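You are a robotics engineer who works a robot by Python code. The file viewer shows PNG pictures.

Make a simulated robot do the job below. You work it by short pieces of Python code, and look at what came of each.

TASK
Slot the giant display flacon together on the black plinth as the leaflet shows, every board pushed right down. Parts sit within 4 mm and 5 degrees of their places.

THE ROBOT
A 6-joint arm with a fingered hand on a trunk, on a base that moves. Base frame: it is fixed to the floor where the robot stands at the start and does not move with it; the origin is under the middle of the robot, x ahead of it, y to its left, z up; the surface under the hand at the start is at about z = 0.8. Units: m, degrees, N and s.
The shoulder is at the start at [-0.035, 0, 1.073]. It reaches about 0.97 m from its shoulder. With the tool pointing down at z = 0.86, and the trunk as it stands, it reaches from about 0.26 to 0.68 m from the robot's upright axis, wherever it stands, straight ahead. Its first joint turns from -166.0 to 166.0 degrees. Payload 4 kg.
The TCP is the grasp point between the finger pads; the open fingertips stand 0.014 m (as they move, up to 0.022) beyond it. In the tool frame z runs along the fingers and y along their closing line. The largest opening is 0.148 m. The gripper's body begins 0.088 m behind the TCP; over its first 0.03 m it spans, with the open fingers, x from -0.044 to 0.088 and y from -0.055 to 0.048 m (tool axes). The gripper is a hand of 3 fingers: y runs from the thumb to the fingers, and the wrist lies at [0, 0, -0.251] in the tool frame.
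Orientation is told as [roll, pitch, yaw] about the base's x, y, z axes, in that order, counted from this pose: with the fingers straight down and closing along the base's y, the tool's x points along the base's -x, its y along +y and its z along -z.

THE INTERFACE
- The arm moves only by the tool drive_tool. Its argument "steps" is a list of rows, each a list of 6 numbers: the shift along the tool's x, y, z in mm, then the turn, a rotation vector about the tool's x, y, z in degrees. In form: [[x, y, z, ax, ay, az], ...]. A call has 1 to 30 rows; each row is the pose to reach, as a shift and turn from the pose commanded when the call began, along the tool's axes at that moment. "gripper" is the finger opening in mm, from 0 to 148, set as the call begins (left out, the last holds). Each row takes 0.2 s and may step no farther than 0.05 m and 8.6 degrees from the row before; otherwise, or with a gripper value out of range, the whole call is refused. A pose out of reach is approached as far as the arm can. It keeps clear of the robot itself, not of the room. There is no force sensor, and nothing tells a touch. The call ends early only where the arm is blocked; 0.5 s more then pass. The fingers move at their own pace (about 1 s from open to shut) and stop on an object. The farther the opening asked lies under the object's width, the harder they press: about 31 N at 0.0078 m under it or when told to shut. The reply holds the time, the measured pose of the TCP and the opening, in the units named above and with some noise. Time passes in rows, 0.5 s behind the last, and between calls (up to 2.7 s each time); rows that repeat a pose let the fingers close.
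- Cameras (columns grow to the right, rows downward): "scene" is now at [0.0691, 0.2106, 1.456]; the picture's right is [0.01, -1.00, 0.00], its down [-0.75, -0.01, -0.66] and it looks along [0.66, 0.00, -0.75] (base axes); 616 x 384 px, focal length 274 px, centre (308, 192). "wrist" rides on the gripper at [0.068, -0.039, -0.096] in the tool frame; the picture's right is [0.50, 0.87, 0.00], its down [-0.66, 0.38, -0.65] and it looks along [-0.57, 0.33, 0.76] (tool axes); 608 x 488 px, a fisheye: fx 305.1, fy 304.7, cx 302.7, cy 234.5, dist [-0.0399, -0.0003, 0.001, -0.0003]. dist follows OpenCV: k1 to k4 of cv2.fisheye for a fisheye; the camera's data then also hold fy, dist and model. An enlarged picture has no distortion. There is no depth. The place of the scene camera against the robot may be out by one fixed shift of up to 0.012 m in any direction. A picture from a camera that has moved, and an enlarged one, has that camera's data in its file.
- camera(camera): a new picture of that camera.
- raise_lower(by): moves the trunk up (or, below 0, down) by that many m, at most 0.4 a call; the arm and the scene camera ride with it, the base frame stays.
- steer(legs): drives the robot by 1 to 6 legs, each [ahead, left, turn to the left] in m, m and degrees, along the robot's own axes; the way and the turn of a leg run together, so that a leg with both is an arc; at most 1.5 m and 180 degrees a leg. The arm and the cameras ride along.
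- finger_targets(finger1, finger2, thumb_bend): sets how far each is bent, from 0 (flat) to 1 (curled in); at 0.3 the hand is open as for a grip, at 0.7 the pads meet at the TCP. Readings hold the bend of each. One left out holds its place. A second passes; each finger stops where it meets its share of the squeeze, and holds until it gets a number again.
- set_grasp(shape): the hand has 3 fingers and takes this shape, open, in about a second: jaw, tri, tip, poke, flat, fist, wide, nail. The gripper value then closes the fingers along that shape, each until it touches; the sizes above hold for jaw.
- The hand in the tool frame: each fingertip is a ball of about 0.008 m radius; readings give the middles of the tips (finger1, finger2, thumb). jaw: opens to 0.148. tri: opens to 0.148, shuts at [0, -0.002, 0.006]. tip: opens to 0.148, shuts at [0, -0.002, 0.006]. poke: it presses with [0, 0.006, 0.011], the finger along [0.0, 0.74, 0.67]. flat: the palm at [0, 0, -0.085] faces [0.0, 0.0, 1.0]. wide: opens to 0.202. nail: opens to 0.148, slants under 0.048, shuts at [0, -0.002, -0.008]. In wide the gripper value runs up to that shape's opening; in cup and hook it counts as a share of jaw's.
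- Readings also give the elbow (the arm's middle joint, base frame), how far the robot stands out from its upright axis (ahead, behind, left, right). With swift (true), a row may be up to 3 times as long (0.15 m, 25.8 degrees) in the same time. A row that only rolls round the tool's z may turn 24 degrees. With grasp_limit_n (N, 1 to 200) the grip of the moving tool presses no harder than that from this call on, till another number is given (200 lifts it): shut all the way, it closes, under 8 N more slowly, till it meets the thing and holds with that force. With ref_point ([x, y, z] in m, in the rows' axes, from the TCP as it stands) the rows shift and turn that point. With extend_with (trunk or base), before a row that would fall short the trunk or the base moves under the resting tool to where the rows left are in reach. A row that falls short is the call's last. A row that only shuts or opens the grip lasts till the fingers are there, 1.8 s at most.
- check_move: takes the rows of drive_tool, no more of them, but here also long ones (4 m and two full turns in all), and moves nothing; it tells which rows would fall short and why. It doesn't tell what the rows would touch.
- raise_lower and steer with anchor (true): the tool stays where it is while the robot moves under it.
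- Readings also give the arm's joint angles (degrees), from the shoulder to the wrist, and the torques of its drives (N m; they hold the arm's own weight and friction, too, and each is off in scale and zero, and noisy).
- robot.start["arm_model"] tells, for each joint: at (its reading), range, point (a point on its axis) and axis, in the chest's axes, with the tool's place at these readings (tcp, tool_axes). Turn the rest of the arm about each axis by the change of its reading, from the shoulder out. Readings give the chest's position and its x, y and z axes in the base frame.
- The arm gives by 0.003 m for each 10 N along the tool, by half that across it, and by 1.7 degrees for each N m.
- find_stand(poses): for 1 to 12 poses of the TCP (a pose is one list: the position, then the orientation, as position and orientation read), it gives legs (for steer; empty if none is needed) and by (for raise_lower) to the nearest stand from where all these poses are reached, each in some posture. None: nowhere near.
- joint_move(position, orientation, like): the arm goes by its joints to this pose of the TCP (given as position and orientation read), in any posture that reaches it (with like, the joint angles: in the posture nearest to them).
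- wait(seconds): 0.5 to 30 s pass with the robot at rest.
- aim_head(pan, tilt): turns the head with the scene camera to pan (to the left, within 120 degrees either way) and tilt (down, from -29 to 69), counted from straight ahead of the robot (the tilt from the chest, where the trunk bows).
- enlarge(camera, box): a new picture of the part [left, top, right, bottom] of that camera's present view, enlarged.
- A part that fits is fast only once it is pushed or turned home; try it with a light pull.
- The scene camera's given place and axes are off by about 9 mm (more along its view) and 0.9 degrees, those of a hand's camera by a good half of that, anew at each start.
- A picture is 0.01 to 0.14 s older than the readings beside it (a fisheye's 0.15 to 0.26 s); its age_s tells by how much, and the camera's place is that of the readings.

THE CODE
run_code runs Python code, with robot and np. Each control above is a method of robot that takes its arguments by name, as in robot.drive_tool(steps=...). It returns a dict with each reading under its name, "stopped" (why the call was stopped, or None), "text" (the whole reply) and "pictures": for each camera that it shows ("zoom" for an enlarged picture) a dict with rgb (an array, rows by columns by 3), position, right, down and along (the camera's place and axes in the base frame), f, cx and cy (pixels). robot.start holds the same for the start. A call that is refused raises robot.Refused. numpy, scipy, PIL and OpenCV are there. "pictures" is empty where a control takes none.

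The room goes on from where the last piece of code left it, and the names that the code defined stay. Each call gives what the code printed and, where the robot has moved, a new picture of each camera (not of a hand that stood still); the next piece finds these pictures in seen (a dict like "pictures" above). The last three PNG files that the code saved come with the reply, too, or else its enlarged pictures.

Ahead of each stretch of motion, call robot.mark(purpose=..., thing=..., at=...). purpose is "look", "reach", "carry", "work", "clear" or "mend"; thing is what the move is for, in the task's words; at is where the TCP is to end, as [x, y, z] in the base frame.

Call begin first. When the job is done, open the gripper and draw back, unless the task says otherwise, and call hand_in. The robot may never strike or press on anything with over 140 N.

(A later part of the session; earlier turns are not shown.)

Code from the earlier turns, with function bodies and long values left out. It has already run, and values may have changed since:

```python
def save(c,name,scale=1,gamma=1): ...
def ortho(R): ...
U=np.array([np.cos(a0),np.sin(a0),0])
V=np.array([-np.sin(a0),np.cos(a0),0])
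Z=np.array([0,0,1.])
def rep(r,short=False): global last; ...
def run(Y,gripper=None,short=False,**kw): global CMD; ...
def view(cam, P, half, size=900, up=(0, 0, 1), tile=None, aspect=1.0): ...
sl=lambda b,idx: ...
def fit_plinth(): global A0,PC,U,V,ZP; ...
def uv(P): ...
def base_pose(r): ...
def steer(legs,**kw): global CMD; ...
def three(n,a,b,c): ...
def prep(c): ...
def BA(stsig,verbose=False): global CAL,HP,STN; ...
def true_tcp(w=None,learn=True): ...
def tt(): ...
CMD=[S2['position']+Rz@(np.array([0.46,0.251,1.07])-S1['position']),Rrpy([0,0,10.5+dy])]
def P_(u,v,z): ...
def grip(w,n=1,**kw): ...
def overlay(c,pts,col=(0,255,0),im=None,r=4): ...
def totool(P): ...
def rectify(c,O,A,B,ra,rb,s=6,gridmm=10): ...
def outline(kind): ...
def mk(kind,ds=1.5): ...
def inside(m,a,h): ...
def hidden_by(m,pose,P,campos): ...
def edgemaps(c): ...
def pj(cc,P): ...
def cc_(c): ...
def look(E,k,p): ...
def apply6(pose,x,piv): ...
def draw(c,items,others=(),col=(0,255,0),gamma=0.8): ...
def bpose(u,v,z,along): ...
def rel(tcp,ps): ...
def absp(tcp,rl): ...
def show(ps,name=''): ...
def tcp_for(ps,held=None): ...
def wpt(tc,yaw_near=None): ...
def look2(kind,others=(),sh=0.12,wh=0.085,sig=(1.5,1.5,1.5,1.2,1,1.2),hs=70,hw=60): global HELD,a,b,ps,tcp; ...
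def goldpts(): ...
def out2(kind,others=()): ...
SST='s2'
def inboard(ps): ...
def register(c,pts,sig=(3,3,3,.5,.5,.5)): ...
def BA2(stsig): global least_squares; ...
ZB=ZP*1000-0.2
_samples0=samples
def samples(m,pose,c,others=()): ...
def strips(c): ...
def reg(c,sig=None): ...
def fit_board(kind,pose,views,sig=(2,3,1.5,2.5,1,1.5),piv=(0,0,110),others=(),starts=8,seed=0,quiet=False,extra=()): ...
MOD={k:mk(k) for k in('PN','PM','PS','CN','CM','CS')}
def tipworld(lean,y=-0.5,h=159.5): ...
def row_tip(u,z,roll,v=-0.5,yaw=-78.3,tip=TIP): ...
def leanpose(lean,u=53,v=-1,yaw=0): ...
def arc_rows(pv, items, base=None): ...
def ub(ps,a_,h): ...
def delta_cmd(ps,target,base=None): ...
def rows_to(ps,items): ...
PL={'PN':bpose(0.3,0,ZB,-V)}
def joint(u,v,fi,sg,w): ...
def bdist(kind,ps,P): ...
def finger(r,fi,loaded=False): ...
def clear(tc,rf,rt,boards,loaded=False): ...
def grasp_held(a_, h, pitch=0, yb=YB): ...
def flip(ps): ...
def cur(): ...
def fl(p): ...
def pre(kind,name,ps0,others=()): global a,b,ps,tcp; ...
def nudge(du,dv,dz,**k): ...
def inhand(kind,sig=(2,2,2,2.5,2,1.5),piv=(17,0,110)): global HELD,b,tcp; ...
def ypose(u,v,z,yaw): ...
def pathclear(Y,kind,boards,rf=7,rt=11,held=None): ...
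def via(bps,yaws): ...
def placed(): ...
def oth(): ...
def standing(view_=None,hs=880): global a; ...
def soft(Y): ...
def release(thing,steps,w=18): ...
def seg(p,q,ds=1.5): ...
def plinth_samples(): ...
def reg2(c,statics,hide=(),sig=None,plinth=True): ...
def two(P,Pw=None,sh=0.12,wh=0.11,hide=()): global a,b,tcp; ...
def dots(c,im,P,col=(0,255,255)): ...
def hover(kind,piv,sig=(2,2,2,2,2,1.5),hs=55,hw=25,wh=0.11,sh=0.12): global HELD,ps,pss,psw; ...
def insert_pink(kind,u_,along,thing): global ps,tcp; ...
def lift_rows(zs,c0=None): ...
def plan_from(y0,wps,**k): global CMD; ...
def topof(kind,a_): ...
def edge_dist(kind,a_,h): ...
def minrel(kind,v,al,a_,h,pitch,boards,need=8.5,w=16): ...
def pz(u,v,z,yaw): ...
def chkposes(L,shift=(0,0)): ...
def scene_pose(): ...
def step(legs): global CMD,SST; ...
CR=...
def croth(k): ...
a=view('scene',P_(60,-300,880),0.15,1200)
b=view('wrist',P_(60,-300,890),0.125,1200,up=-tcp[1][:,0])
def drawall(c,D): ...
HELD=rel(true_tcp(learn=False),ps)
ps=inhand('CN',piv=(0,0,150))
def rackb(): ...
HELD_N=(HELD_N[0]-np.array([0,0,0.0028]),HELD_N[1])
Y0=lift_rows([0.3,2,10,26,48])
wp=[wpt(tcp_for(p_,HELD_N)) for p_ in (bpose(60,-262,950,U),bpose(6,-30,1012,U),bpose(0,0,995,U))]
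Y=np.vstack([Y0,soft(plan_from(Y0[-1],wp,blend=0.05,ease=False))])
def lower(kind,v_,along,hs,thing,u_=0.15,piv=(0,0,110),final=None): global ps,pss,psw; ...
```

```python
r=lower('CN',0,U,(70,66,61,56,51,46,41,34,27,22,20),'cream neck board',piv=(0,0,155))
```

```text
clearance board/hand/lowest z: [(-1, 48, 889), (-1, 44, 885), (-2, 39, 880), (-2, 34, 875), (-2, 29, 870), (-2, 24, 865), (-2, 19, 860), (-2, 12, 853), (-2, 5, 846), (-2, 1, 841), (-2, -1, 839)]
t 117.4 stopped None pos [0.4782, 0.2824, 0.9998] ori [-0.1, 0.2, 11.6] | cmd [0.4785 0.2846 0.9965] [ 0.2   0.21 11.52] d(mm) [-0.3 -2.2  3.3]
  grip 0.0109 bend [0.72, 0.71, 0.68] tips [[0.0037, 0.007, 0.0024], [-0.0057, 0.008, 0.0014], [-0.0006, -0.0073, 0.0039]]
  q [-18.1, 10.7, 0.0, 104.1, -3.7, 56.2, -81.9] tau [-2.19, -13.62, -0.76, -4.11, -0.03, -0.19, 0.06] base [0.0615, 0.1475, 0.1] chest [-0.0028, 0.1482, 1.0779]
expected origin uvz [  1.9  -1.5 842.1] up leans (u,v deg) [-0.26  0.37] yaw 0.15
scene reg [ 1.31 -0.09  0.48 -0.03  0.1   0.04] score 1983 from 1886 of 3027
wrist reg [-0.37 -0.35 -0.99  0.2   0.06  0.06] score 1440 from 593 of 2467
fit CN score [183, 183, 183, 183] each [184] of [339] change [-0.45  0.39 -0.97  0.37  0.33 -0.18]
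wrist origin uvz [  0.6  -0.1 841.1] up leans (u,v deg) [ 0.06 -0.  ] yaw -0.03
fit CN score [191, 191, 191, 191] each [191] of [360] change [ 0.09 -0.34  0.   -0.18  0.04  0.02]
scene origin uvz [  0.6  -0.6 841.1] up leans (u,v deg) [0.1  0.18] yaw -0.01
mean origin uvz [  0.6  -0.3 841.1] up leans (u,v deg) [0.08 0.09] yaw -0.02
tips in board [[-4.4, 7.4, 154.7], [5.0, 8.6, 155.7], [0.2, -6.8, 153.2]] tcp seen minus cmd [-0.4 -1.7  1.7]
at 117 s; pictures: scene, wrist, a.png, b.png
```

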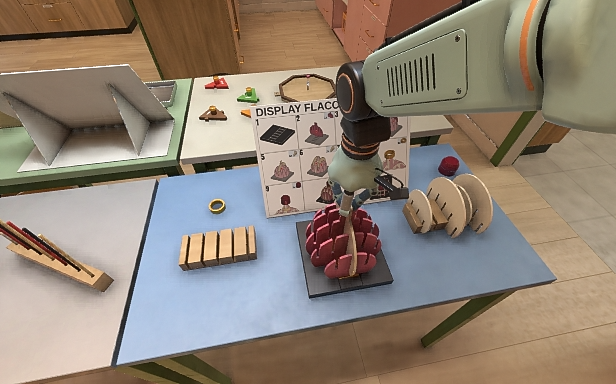

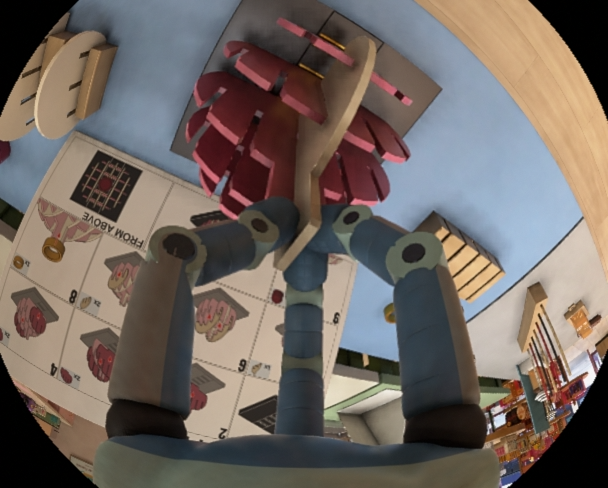

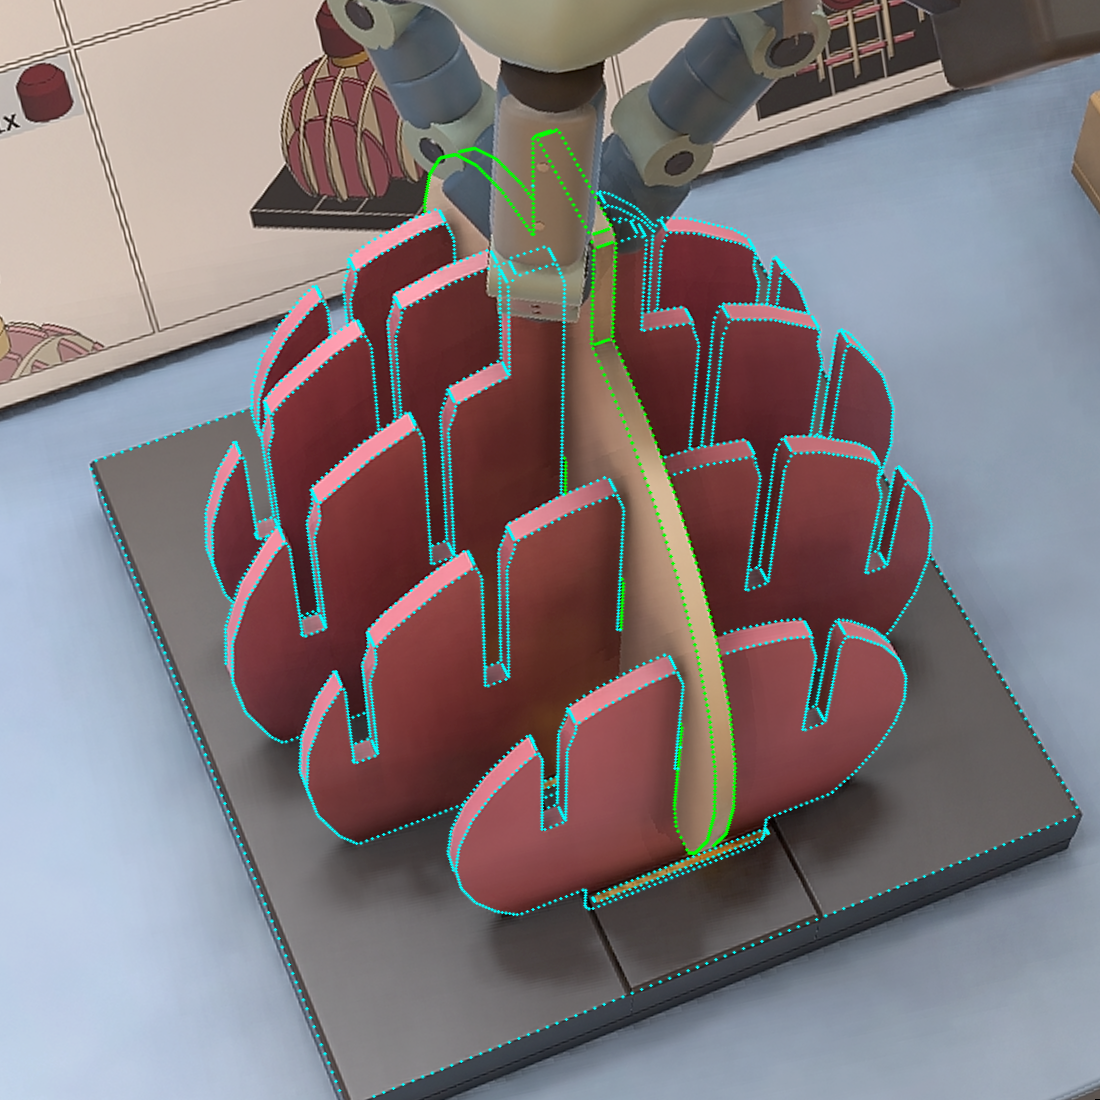

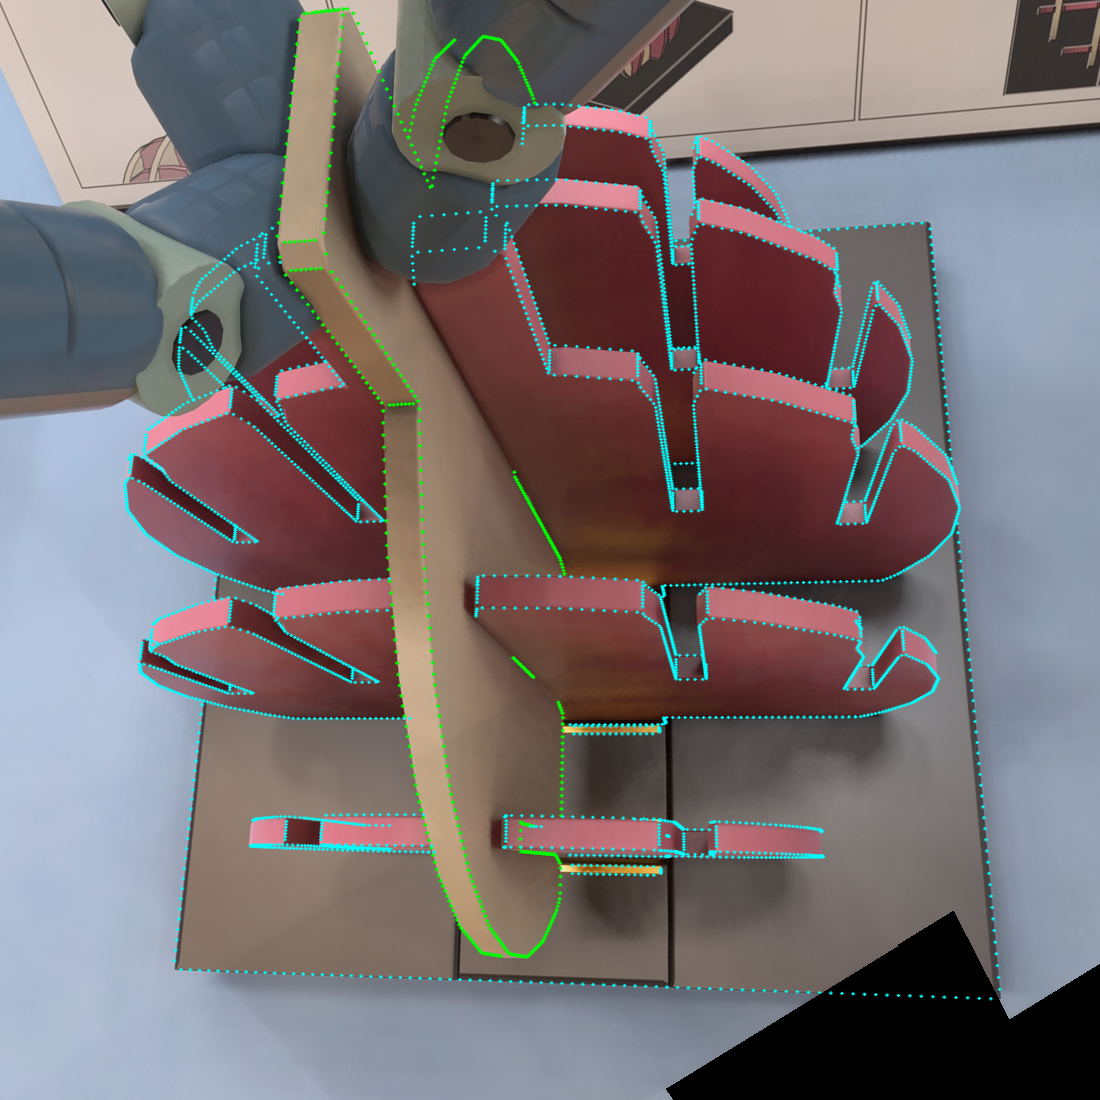

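```python
robot.mark(purpose='work',thing='cream neck board',at=fl(CMD[0]))
r=grip(16)
def where(kind,v_,along,hrange=(0,30)):
    global ps,pss,psw
    others=oth(); p0=bpose(0.2,v_,ZB+hrange[0],along)
    two(P_(0,v_,880),P_(0,v_,870),0.14,0.12,hide=[(kind,p0)])
    best=[]
    for h in np.arange(hrange[0],hrange[1]+.1,1.):
        q=bpose(0.2,v_,ZB+h,along); s=0
        for c in(a,b):
            cc=cc_(c); Q,Tn=_samples0(MOD[kind],q,cc,others); P=q[0]+Q@q[1].T; p=pj(cc,P); d=pj(cc,P+Tn@q[1].T*1e-3)-p
            k=np.round((np.arctan2(d[:,1],d[:,0])+np.pi/2)/(np.pi/18)).astype(int)%18; s+=np.minimum(look(edgemaps(c)[1.5],k,p),1).mean()
        best.append((s,h))
    print('height scan',[(h,round(s,2)) for s,h in sorted(best)[::-1][:5]]); p0=bpose(0.2,v_,ZB+max(best)[1],along)
    psw=fit_board(kind,p0,[b],sig=(.7,.5,2,.5,.5,.4),piv=(0,0,60),others=others,starts=4); show(psw,'wrist')
    pss=fit_board(kind,p0,[a],sig=(.7,.5,2,.5,.5,.4),piv=(0,0,60),others=others,starts=4); show(pss,'scene')
    ps=((psw[0]+pss[0])/2,ortho(psw[1]+pss[1]))
    save(dots(a,draw(a,[(kind,pss)],others),a['regP']),'a.png');save(dots(b,draw(b,[(kind,psw)],others),b['regP']),'b.png')
where('CN',0,U,(0,23))
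```

```text
t 118.5 stopped None pos [0.4782, 0.2828, 0.9996] ori [-0.1, 0.2, 11.6] | cmd [0.4785 0.2846 0.9965] [ 0.2   0.21 11.52] d(mm) [-0.3 -1.8  3.1]
  grip 0.0144 bend [0.7, 0.71, 0.67] tips [[0.0073, 0.0091, 0.0031], [-0.0066, 0.0074, 0.0029], [0.0002, -0.01, 0.0041]]
  q [-18.1, 10.7, 0.0, 104.1, -3.7, 56.1, -81.9] tau [-1.41, -13.63, -0.92, -4.3, -0.18, -0.16, 0.03] base [0.0615, 0.1475, 0.1] chest [-0.0028, 0.1483, 1.0778]
scene reg [ 1.34 -0.07  0.63 -0.04  0.11  0.05] score 1937 from 1868 of 3087
wrist reg [-0.28 -0.15 -0.8   0.13  0.07  0.06] score 1417 from 681 of 2697
height scan [(np.float64(21.0), np.float64(0.95)), (np.float64(20.0), np.float64(0.87)), (np.float64(22.0), np.float64(0.75)), (np.float64(19.0), np.float64(0.72)), (np.float64(23.0), np.float64(0.61))]
fit CN score [188, 188, 186, 186] each [189] of [344] change [ 0.29  0.03 -1.06 -0.27  0.18 -0.07]
wrist origin uvz [  0.3  -0.3 840.1] up leans (u,v deg) [0.18 0.27] yaw -0.07
fit CN score [197, 197, 197, 197] each [197] of [368] change [ 0.   -0.2   0.11 -0.34 -0.09 -0.09]
scene origin uvz [  0.3  -0.6 841.3] up leans (u,v deg) [-0.09  0.34] yaw -0.09
at 118 s; pictures: scene, wrist, a.png, b.png
```

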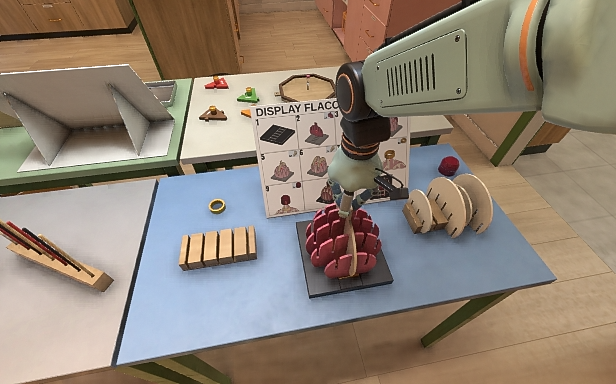

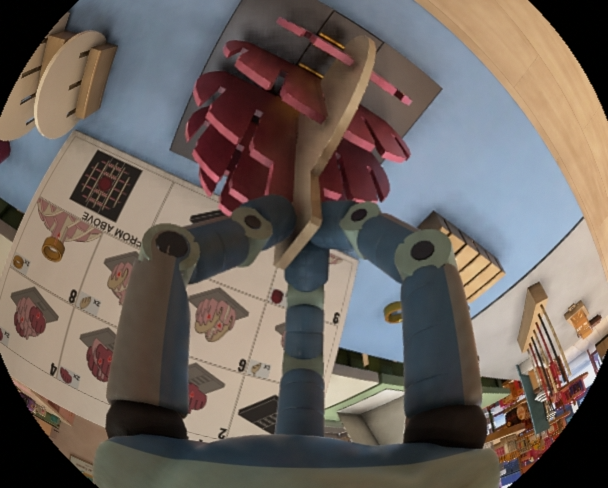

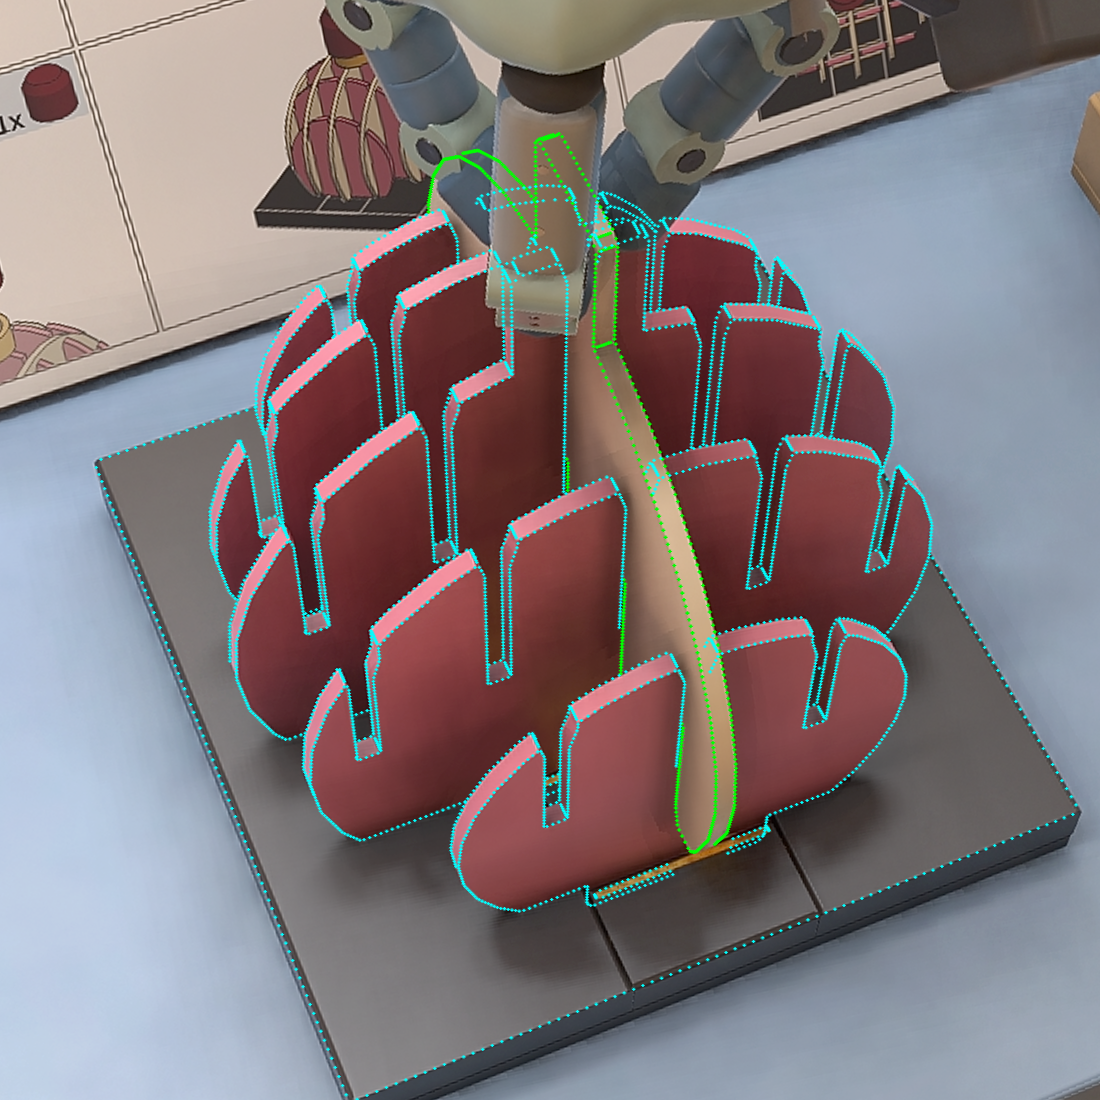

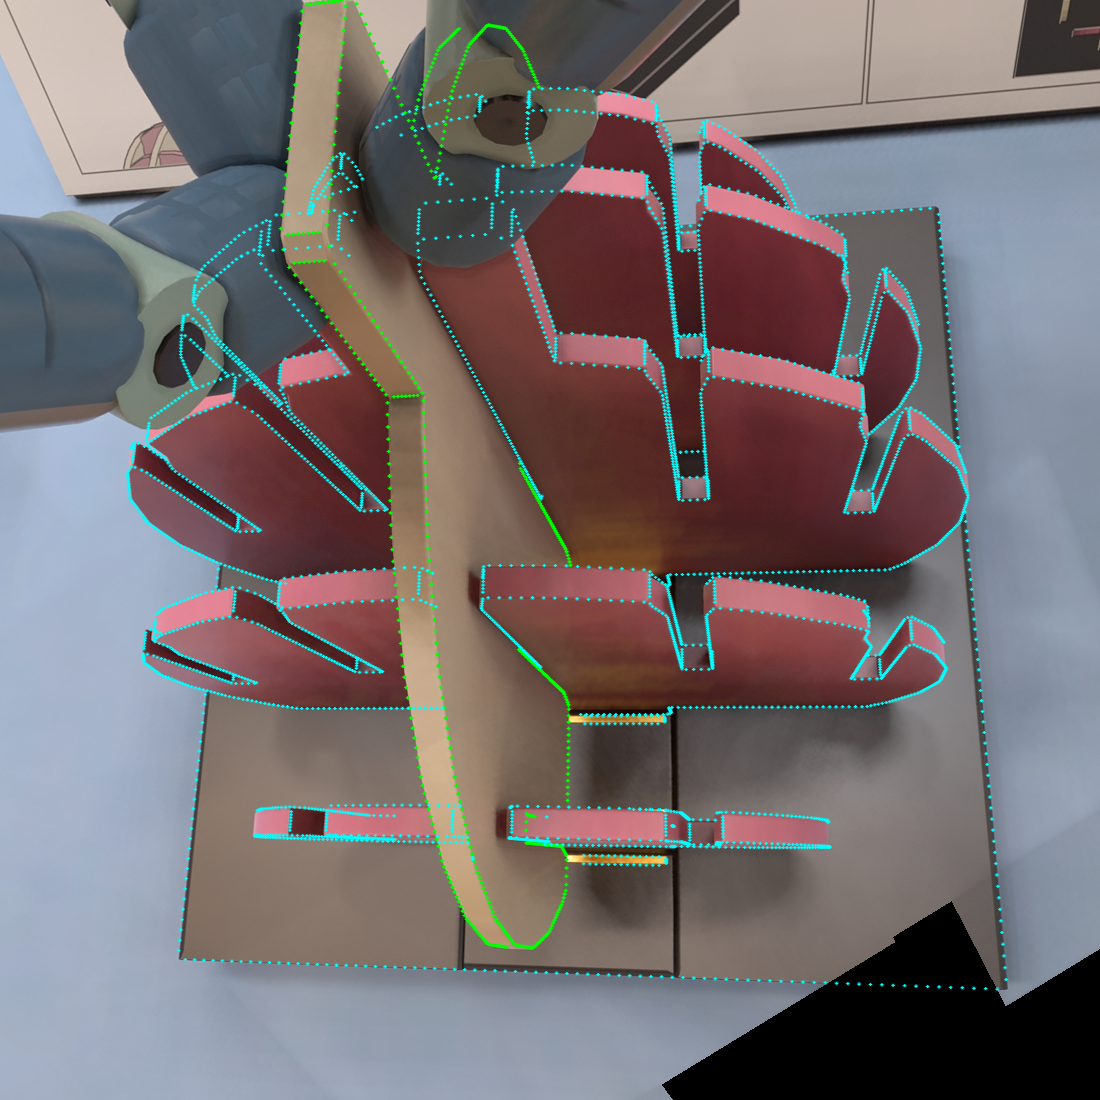

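```python
r=run(lift_rows([2.0,2.0]),gripper=24)
where('CN',0,U,(0,25))
```

```text
t 119.4 stopped None pos [0.4772, 0.2829, 0.9995] ori [0.0, 0.2, 11.6] | cmd [0.4785 0.2846 0.9985] [ 0.2   0.21 11.52] d(mm) [-1.3 -1.7  1. ]
  grip 0.0234 bend [0.64, 0.62, 0.64] tips [[0.015, 0.0104, 0.006], [-0.0204, 0.0102, 0.0071], [-0.0004, -0.0216, 0.0067]]
  q [-18.0, 10.6, 0.0, 104.1, -3.6, 56.3, -82.0] tau [-1.94, -15.15, -0.78, -5.78, -0.02, -0.15, 0.06] base [0.0615, 0.1475, 0.1] chest [-0.0026, 0.1482, 1.0778]
scene reg [ 1.22  0.19  0.68 -0.07  0.11  0.1 ] score 1832 from 1762 of 3087
wrist reg [ 2.79  0.95 -1.31 -0.01  0.48 -0.  ] score 1180 from 679 of 2689
height scan [(np.float64(0.0), np.float64(0.96)), (np.float64(1.0), np.float64(0.87)), (np.float64(2.0), np.float64(0.74)), (np.float64(3.0), np.float64(0.63)), (np.float64(4.0), np.float64(0.55))]
fit CN score [225, 225, 225, 223] each [227] of [330] change [ 0.48  0.15 -0.3   0.24  0.47 -0.11]
wrist origin uvz [  0.2   0.4 819.9] up leans (u,v deg) [ 0.47 -0.24] yaw -0.11
fit CN score [185, 185, 185, 185] each [185] of [319] change [-0.   -0.19 -0.51  0.13 -0.09  0.05]
scene origin uvz [  0.3  -0.  819.6] up leans (u,v deg) [-0.09 -0.13] yaw 0.05
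at 119 s; pictures: scene, wrist, a.png, b.png
```

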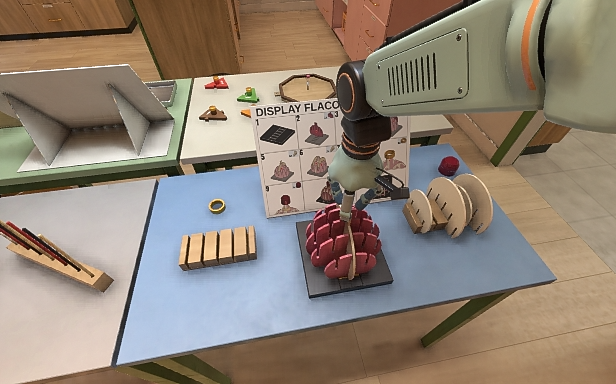

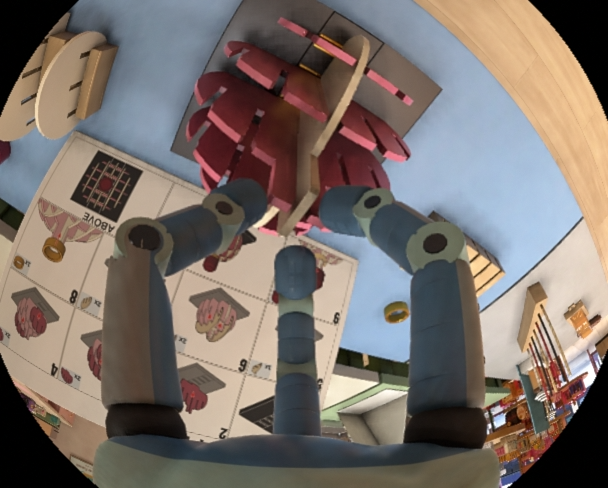

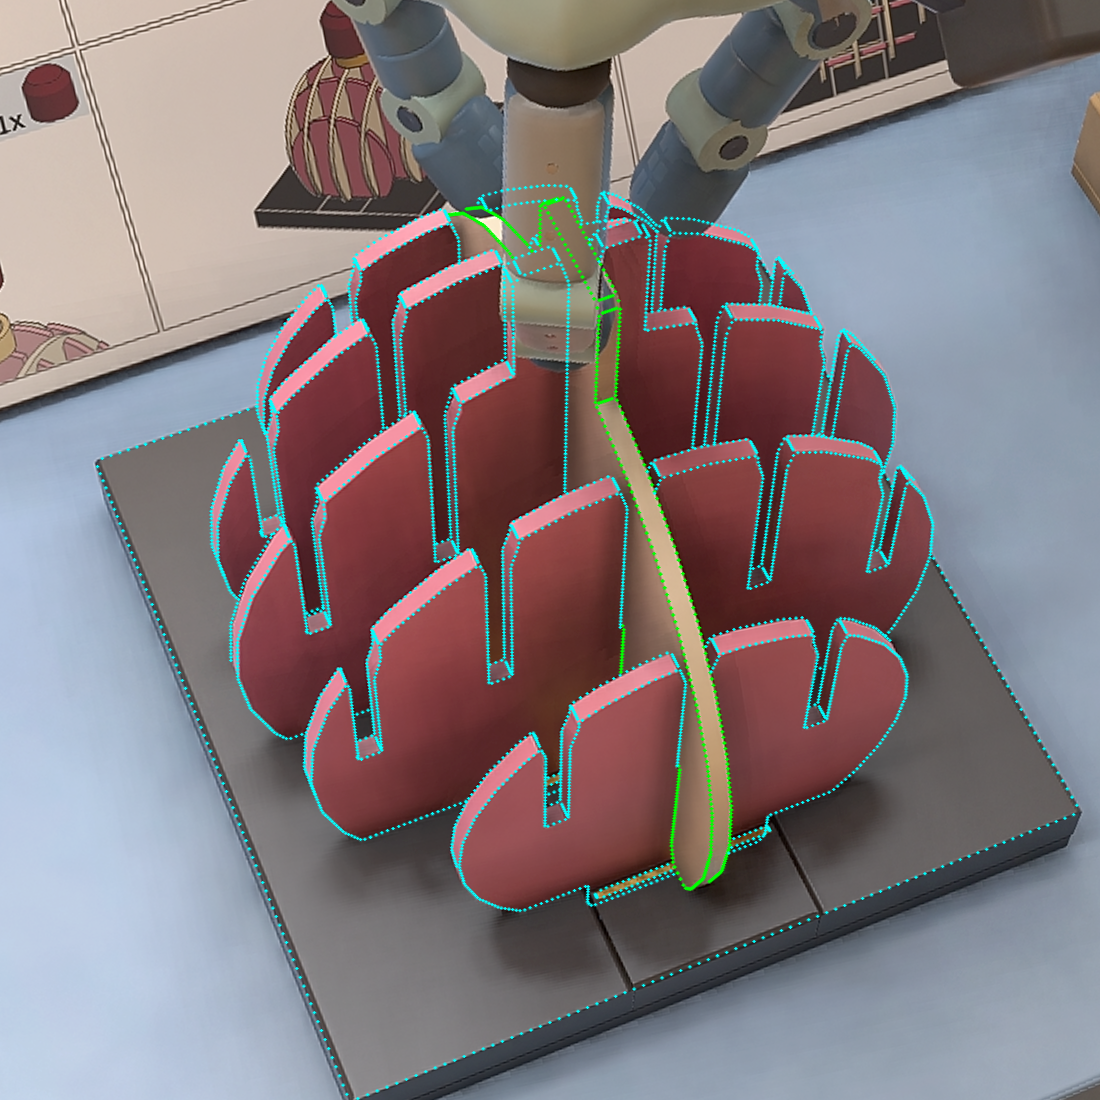

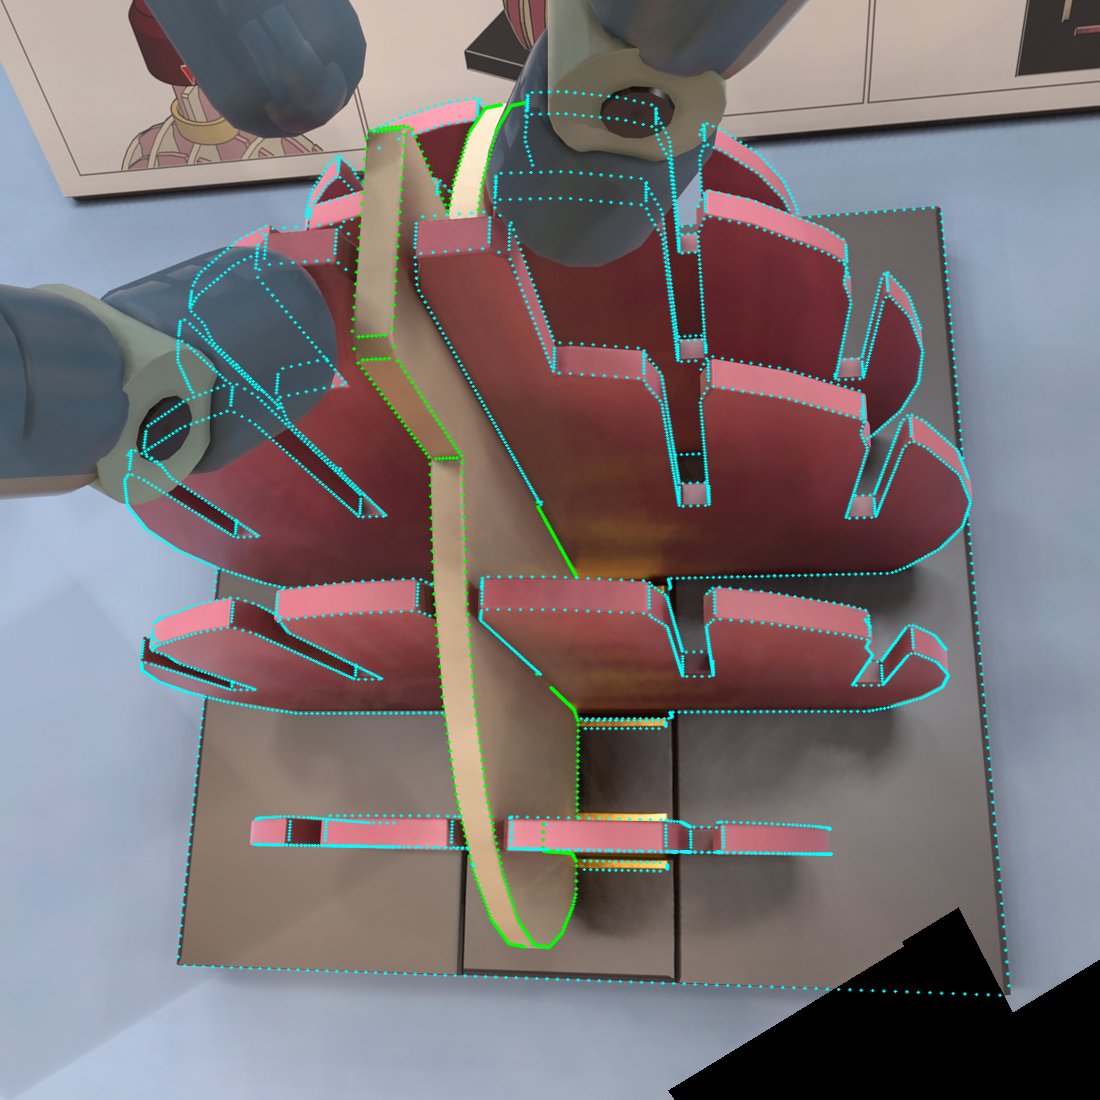

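```python
PL['CN']=bpose(0.2,0.0,ZB,U)
def steps_rows(steps,c0=None):
    c0=cur() if c0 is None else c0
    return np.array([np.r_[c0[:3]+(du*U+dv*V+dz*Z)/1000,c0[3:]] for du,dv,dz in steps])
print(uv(CMD[0]))
Y=steps_rows([(0,-1,4),(0,-4,4),(0,-6,2),(0,-6,-2),(0,-6,-4.5)])
robot.mark(purpose='work',thing='cream neck board',at=fl(Y[-1][:3]))
r=run(Y,gripper=6)
```

```text
[  0.6   2.  998.5]
t 120.9 stopped None pos [0.4787, 0.2777, 0.9994] ori [-0.1, -0.1, 11.8] | cmd [0.4796 0.2787 0.994 ] [ 0.2   0.21 11.52] d(mm) [-0.9 -1.   5.4]
  grip 0.007 bend [0.7, 0.7, 0.68] tips [[0.0063, 0.0047, 0.0044], [-0.0071, 0.0049, 0.0044], [0.0001, -0.0101, 0.0057]]
  q [-17.2, 10.5, 0.0, 104.2, -3.5, 56.0, -82.9] tau [-0.56, -10.16, -1.32, -2.43, -0.16, -0.22, -0.05] base [0.0615, 0.1475, 0.1] chest [-0.0031, 0.1481, 1.0779]
at 121 s; pictures: scene, wrist
```

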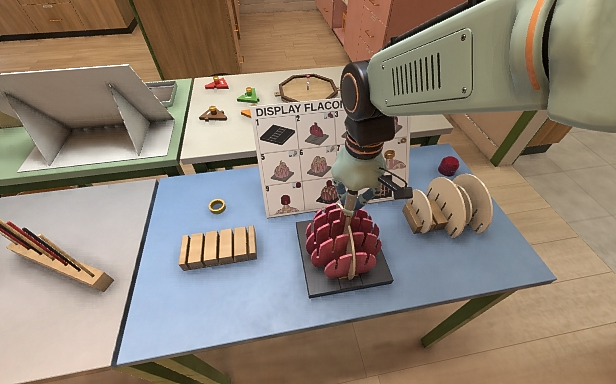

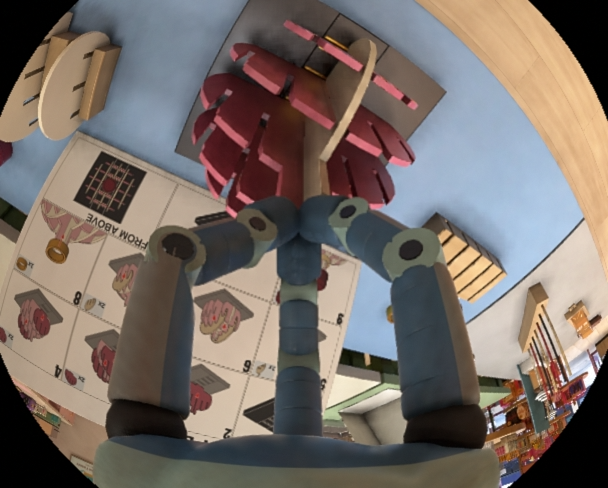

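```python
def reach_cream(name,h,flipped,yaw,mid,thing,up=(4,14),yb=-3.0,du=0,dv=0,dz=-0.5):
    global HELD
    src=flip(CR[name]) if flipped else CR[name]
    HELD=grasp_held(0,h,0,yb); tg=tcp_for(src); p=tg[0]+(du*U+dv*V+dz*Z)/1000; e=np.array([0,0,yaw])
    Y0=lift_rows(up)
    Y=np.vstack([Y0,soft(plan_from(Y0[-1],list(mid)+[(p+0.045*Z,e),(p,e)],blend=0.035,step=0.042))])
    pathclear(Y,None,placed()+rackb(),30,30); print(len(Y),'rows; target',uv(p))
    return Y,src
Y,src=reach_cream('CM1',114.0,False,A0,[(P_(8,-40,1018),np.array([0,0,A0]))],'cream mid board')
robot.mark(purpose='reach',thing='cream mid board',at=fl(Y[-1][:3]))
r=run(Y,gripper=44)
pre('CM','CM1',src,croth('CM1'))
```

```text
clearance board/hand/lowest z: [(0, 6, 0), (0, 9, 0), (0, 14, 0), (0, 20, 0), (0, 38, 0), (0, 68, 0), (0, 81, 0), (0, 70, 0), (0, 43, 0), (0, 29, 0), (0, 10, 0), (0, 6, 0), (0, 6, 0)]
13 rows; target [  60.4 -297.6  922.9]
t 123.9 stopped None pos [0.5919, -0.0009, 0.9239] ori [-0.1, 0.1, 11.0] | cmd [0.5925 0.0012 0.9229] [ 0.    0.   10.62] d(mm) [-0.6 -2.1  1. ]
  grip 0.0424 bend [0.58, 0.58, 0.58] tips [[0.0267, 0.0152, 0.0062], [-0.0257, 0.0152, 0.0057], [0.0, -0.0301, 0.0052]]
  q [15.3, 31.6, 0.0, 81.9, 2.9, 57.1, -117.7] tau [-0.21, -21.95, -1.22, -5.56, -0.18, -0.31, 0.09] base [0.0615, 0.1475, 0.1] chest [-0.0025, 0.1482, 1.0778]
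fit CM score [299, 299, 299, 299] each [301] of [562] change [-1.92 -0.74 -0.45 -0.18 -0.13 -0.08]
wrist origin uvz [  58.7 -301.6  803.7] up leans (u,v deg) [-0.13  0.18] yaw -0.08
[[-25.8  15.6 113.7]
 [ 26.6  15.9 114.1]
 [  1.2 -29.6 114.6]]
fit CM score [450, 450, 450, 450] each [451] of [870] change [ 0.26 -0.1   0.17 -0.17 -0.08  0.1 ]
scene origin uvz [  60.8 -300.9  804.3] up leans (u,v deg) [-0.08  0.17] yaw 0.1
at 124 s; pictures: scene, wrist, a.png, b.png
```

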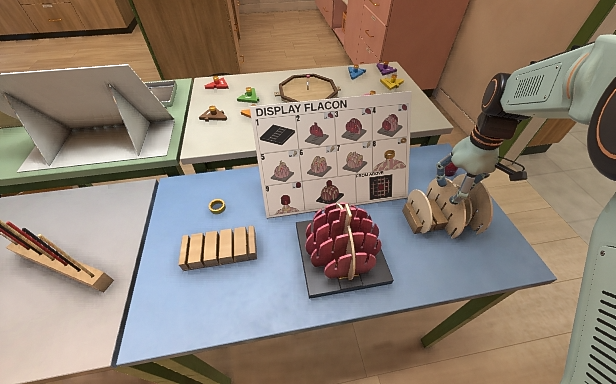

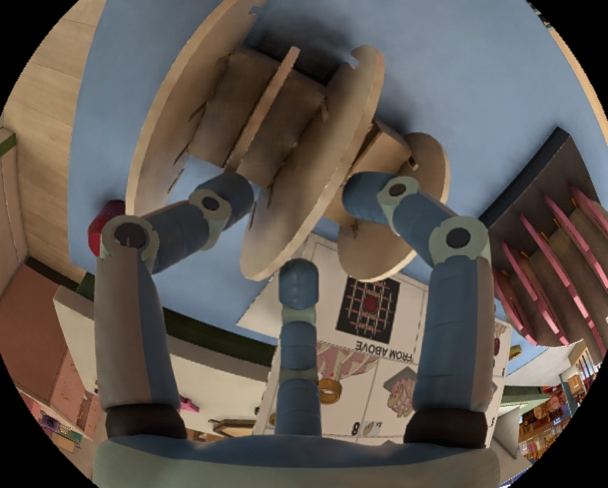

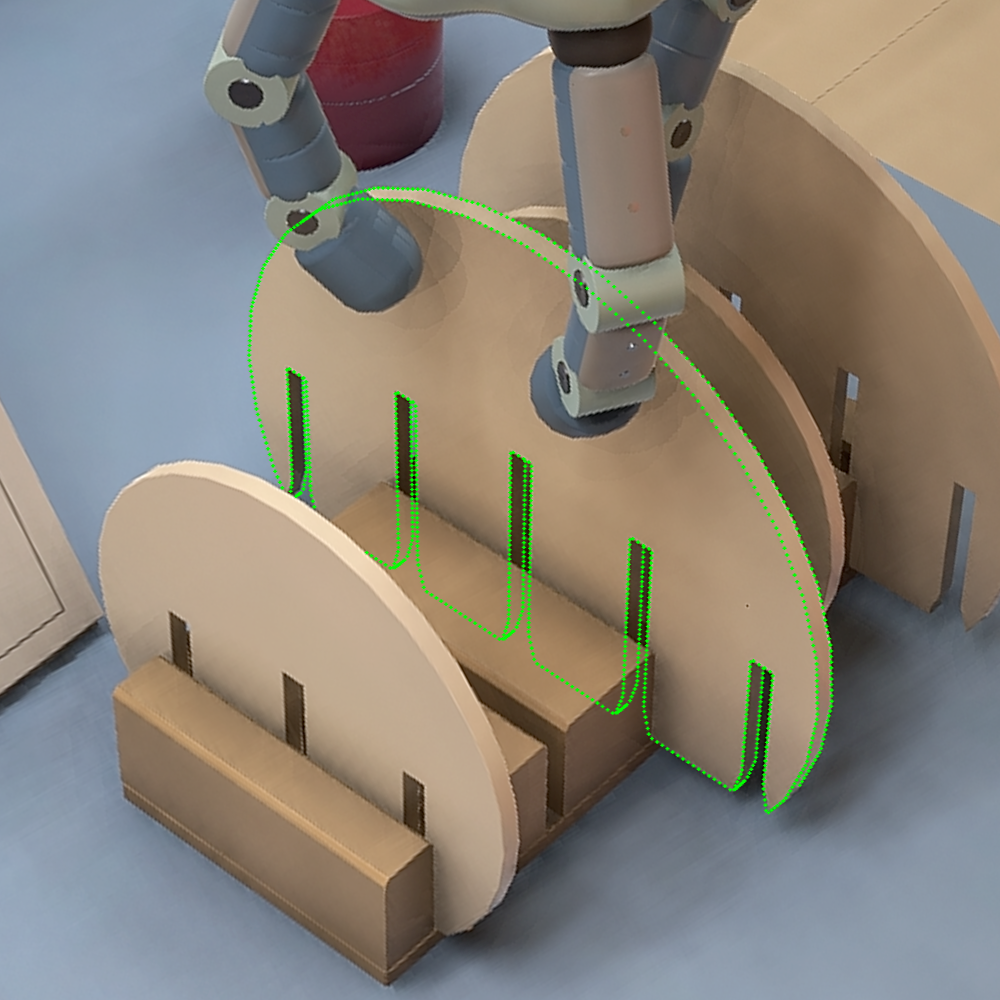

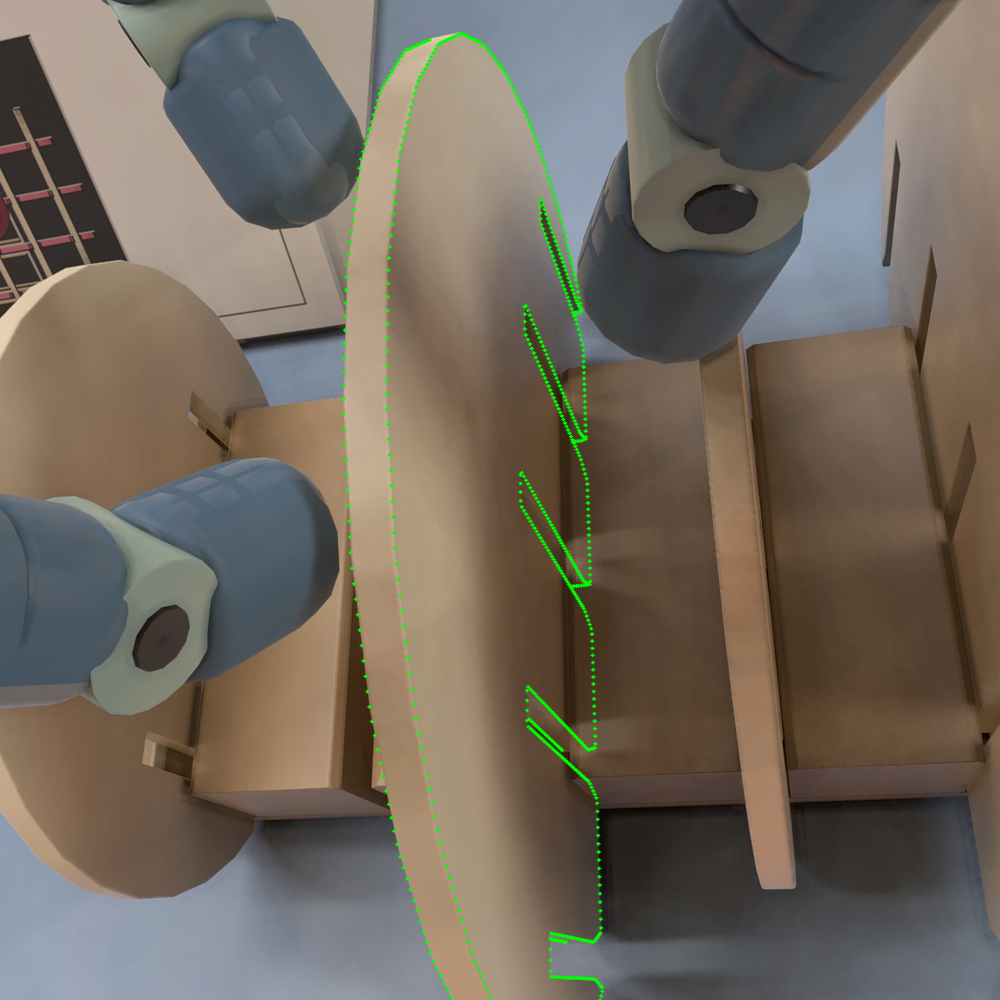

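```python
def survey(update=False):
    global a
    a=view('scene',P_(0,0,885),0.135,1100); a['st']=SST; reg2(a,placed()); out={}
    for k,p_ in PL.items():
        pk=k[0]=='P'
        q=fit_board(k[:2],p_,[a],sig=(.5,.4,.5,1.5,.2,.5) if pk else (.6,.5,1.5,.5,.5,.4),piv=(0,0,-3) if pk else (0,0,50),others=[(MOD[j[:2]],x) for j,x in PL.items() if j!=k],starts=3,quiet=True); show(q,k); out[k]=q
    return out
keep=ps
sv=survey(); save(a,'a.png',gamma=0.8); ps=keep
r=grip(0)
HELD=rel(true_tcp(learn=False),ps)
ps=inhand('CM',piv=(0,0,114))
```

```text
scene reg [ 1.28 -0.39  0.61 -0.04  0.1   0.07] score 2368 from 2074 of 3434
PN origin uvz [  0.3  -0.  820.1] up leans (u,v deg) [-0.07  0.04] yaw -89.99
PM4 origin uvz [-33.8  -0.1 820.3] up leans (u,v deg) [-0.07  0.05] yaw -90.0
PM2 origin uvz [ 34.2  -0.1 820.2] up leans (u,v deg) [-0.01  0.11] yaw 89.96
PS1 origin uvz [ 68.1  -0.2 820.1] up leans (u,v deg) [0.03 0.06] yaw 90.04
PS5 origin uvz [-67.8  -0.2 820.1] up leans (u,v deg) [-0.08  0.04] yaw -90.01
CN origin uvz [  0.1  -0.3 820. ] up leans (u,v deg) [0.02 0.08] yaw -0.03
t 125.6 stopped None pos [0.5918, -0.0006, 0.9241] ori [-0.1, 0.0, 11.0] | cmd [0.5925 0.0012 0.9229] [ 0.    0.   10.62] d(mm) [-0.7 -1.8  1.2]
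  grip 0.0053 bend [0.7, 0.7, 0.68] tips [[0.0048, 0.0047, 0.0056], [-0.0081, 0.0056, 0.0054], [0.0007, -0.0117, 0.0053]]
  q [15.3, 31.6, 0.0, 82.0, 2.9, 57.1, -117.7] tau [0.22, -21.15, -0.73, -6.2, -0.09, -0.26, 0.02] base [0.0615, 0.1475, 0.1] chest [-0.0026, 0.1483, 1.0778]
fit CM score [201, 201, 200, 200] each [203] of [532] change [ 0.55 -2.58  1.09  1.62  0.02  0.03]
wrist origin uvz [  59.2 -301.   804.8] up leans (u,v deg) [-0.11 -1.44] yaw -0.04
[[ -4.5   8.1 113.1]
 [  8.4   9.1 113.3]
 [ -0.3  -8.2 113.9]]
at 126 s; pictures: scene, wrist, a.png, b.png
```

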